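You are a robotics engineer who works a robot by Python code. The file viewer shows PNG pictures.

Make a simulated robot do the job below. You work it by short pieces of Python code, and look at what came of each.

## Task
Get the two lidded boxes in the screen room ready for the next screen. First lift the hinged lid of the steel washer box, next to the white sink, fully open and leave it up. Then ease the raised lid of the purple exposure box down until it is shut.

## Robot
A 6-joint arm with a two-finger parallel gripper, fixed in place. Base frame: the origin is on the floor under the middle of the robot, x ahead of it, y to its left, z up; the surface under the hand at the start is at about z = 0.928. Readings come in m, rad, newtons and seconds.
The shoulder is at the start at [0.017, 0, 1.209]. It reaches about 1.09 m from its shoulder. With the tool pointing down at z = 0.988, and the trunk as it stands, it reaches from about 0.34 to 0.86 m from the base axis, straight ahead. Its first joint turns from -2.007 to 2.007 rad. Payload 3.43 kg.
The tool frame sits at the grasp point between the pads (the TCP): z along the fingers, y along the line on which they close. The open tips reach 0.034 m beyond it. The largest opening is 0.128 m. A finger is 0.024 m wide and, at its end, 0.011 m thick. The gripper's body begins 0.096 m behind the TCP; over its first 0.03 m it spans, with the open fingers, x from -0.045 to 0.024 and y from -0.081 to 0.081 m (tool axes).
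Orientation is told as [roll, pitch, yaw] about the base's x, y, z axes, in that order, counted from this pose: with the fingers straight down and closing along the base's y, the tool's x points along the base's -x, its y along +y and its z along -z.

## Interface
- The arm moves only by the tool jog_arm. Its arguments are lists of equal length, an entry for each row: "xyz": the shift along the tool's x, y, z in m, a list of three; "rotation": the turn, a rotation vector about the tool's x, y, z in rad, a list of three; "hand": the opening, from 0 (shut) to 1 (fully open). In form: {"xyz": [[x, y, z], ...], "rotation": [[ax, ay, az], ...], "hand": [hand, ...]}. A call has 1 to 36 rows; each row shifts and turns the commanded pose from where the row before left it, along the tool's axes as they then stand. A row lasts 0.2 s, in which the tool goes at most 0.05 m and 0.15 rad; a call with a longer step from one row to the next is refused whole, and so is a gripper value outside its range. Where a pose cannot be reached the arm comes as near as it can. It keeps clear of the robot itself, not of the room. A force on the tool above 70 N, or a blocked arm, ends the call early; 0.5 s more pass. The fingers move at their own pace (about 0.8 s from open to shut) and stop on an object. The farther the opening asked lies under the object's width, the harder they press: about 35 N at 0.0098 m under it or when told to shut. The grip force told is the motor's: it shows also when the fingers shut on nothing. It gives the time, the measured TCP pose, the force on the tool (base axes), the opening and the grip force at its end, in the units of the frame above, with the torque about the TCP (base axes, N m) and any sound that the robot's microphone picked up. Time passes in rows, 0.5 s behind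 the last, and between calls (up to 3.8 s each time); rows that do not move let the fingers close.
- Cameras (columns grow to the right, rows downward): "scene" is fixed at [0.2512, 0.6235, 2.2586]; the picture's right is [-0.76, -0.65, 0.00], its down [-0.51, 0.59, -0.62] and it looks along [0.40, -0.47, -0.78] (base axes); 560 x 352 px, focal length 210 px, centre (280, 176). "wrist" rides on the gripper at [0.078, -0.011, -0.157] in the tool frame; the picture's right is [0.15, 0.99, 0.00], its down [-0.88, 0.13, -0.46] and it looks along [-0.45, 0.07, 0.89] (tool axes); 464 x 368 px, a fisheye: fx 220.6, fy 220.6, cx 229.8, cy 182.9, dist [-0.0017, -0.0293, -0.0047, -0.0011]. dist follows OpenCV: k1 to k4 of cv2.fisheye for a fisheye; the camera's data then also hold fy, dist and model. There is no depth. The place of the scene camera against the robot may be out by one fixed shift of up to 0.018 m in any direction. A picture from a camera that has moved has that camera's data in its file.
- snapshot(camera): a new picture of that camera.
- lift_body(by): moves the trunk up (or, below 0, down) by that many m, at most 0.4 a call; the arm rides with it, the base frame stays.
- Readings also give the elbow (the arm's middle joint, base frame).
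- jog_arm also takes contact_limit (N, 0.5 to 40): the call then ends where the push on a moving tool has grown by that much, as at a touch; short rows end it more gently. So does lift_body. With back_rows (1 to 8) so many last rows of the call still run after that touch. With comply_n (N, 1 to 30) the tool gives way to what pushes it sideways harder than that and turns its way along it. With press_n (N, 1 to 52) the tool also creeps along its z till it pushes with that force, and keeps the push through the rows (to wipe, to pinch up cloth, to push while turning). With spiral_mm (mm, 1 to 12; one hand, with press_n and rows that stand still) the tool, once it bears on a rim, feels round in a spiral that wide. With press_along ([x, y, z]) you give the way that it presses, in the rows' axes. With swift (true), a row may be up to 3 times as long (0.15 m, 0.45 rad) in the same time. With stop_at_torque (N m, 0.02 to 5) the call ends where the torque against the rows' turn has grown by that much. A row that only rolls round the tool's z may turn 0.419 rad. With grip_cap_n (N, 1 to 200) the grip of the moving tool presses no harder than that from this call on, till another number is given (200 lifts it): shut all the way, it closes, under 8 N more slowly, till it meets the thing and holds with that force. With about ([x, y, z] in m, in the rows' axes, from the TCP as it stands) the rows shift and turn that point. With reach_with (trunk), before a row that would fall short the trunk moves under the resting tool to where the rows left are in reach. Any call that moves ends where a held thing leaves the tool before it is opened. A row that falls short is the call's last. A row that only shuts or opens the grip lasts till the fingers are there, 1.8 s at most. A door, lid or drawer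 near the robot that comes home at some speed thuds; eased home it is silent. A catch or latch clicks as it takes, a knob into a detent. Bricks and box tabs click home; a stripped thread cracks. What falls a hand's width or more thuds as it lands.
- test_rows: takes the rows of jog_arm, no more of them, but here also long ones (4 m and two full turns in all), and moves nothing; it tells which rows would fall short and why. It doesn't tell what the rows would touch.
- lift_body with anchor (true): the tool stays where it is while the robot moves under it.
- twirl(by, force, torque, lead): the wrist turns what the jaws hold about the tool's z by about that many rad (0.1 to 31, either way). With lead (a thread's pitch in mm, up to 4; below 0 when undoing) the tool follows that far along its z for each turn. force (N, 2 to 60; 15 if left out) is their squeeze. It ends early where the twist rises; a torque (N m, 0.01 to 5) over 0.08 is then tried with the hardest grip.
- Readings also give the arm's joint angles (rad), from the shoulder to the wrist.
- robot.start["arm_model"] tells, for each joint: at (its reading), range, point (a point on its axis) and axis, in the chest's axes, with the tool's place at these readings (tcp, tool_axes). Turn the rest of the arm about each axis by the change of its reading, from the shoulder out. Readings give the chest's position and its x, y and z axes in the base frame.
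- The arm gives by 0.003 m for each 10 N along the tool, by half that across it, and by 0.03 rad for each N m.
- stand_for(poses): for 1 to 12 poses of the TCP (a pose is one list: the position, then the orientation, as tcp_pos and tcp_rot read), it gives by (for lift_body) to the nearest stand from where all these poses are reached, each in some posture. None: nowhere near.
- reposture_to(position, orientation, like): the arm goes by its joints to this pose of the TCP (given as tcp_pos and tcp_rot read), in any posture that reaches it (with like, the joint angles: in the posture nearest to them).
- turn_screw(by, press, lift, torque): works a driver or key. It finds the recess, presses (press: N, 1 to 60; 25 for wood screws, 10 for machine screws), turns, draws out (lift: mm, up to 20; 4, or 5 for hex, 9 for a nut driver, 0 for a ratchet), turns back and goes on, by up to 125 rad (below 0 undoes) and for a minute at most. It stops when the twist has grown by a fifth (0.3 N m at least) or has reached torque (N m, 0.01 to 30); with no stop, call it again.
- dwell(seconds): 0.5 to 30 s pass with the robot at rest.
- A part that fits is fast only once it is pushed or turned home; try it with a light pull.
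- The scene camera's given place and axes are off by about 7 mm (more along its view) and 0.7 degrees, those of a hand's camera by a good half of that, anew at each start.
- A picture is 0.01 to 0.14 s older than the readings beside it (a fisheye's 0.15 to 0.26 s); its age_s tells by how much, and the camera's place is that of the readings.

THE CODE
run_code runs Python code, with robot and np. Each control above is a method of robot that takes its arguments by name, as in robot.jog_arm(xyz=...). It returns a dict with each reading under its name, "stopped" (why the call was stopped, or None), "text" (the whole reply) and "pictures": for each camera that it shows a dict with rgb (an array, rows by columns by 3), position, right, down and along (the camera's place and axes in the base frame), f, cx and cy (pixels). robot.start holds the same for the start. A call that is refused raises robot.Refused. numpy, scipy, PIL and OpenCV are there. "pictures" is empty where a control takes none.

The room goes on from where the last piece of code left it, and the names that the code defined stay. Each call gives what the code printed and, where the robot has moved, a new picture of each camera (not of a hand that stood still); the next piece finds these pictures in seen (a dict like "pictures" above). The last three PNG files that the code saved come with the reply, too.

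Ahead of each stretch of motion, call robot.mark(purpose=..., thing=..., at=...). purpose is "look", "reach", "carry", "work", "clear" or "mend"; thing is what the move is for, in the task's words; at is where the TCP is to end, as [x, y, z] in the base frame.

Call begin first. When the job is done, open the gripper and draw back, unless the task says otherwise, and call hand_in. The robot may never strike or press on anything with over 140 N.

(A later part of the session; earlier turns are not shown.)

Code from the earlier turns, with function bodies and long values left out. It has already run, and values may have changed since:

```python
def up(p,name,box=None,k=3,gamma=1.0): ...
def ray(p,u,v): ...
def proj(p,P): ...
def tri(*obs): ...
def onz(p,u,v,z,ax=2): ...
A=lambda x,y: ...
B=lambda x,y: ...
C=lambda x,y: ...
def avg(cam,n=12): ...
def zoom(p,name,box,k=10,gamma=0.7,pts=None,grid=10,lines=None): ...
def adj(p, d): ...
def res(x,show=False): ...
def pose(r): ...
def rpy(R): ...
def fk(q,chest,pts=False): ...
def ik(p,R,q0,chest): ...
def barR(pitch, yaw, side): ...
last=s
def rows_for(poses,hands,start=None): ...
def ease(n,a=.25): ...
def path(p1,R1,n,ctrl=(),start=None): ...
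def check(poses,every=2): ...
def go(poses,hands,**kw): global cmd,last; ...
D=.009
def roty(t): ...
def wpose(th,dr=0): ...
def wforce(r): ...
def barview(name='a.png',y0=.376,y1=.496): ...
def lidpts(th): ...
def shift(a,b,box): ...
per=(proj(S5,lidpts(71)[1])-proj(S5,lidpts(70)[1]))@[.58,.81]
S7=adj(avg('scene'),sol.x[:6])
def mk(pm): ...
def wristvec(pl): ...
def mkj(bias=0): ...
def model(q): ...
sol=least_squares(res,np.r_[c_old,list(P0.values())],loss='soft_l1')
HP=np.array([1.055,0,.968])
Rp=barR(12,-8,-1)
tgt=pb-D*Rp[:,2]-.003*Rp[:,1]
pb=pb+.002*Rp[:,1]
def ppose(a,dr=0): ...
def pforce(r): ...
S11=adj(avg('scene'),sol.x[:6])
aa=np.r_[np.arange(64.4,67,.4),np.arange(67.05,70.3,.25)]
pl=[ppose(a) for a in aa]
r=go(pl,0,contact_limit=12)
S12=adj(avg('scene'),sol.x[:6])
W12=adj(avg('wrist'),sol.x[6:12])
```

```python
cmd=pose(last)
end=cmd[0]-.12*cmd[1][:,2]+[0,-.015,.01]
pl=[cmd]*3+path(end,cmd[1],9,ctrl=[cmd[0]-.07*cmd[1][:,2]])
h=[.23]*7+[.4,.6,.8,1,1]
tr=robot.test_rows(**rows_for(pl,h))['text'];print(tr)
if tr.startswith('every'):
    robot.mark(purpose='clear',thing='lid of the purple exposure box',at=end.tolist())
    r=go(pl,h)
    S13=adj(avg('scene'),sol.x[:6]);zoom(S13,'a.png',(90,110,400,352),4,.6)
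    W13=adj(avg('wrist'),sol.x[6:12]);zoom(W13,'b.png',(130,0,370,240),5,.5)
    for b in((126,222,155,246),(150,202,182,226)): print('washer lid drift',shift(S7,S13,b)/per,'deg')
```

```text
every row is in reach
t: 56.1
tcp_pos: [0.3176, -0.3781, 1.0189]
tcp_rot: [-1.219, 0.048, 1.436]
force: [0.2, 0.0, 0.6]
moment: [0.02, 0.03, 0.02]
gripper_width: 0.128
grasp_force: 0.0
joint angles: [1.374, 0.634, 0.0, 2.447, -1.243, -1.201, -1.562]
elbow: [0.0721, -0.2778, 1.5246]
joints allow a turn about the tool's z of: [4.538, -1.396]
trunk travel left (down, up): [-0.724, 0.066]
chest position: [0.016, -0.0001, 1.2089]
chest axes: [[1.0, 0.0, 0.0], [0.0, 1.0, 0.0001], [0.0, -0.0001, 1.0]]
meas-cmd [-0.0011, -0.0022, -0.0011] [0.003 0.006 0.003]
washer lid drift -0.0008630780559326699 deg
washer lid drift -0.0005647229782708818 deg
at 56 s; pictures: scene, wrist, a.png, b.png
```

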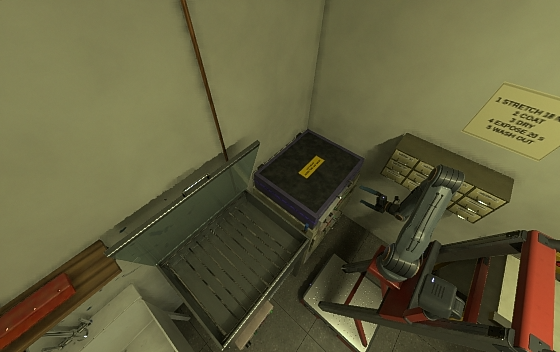

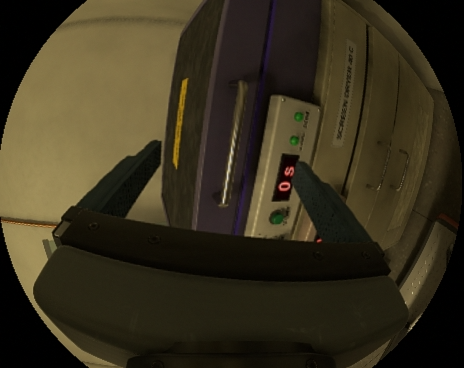

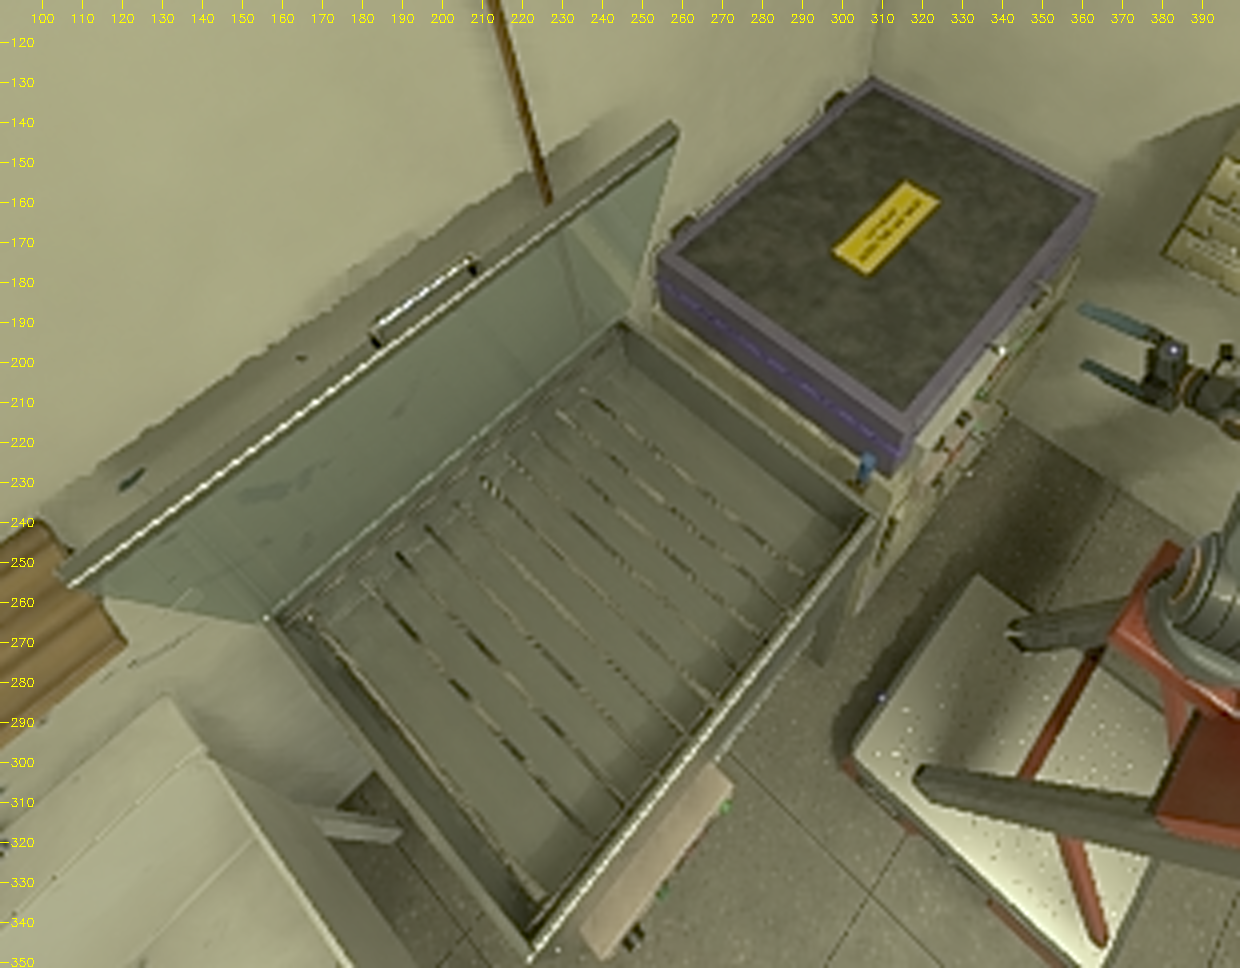

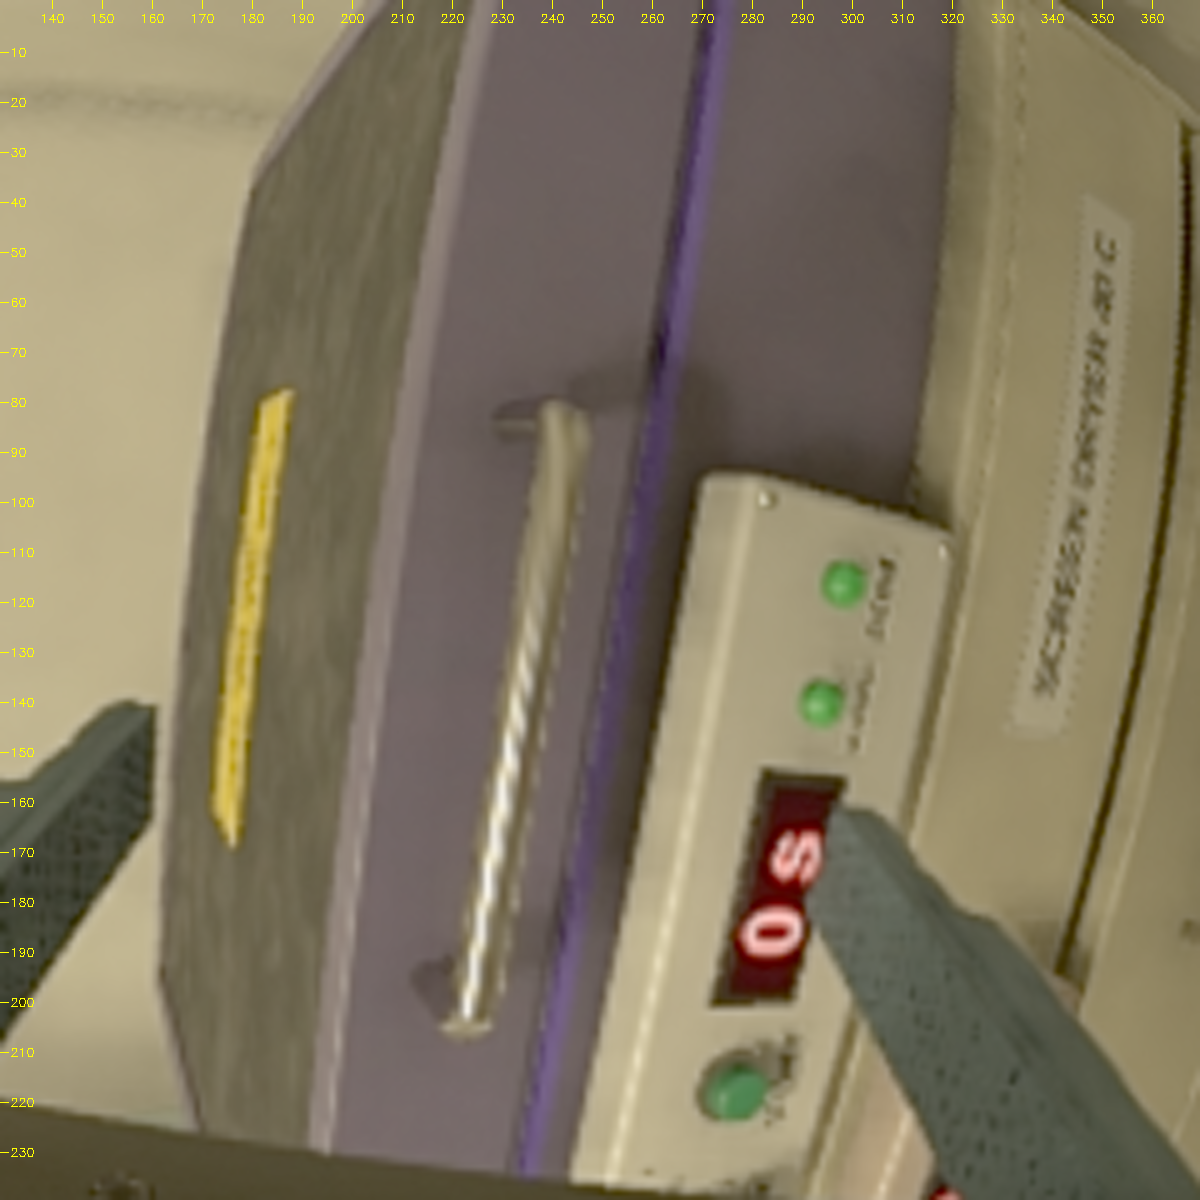

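Request:
hand_in()

```text
Handed in.
```

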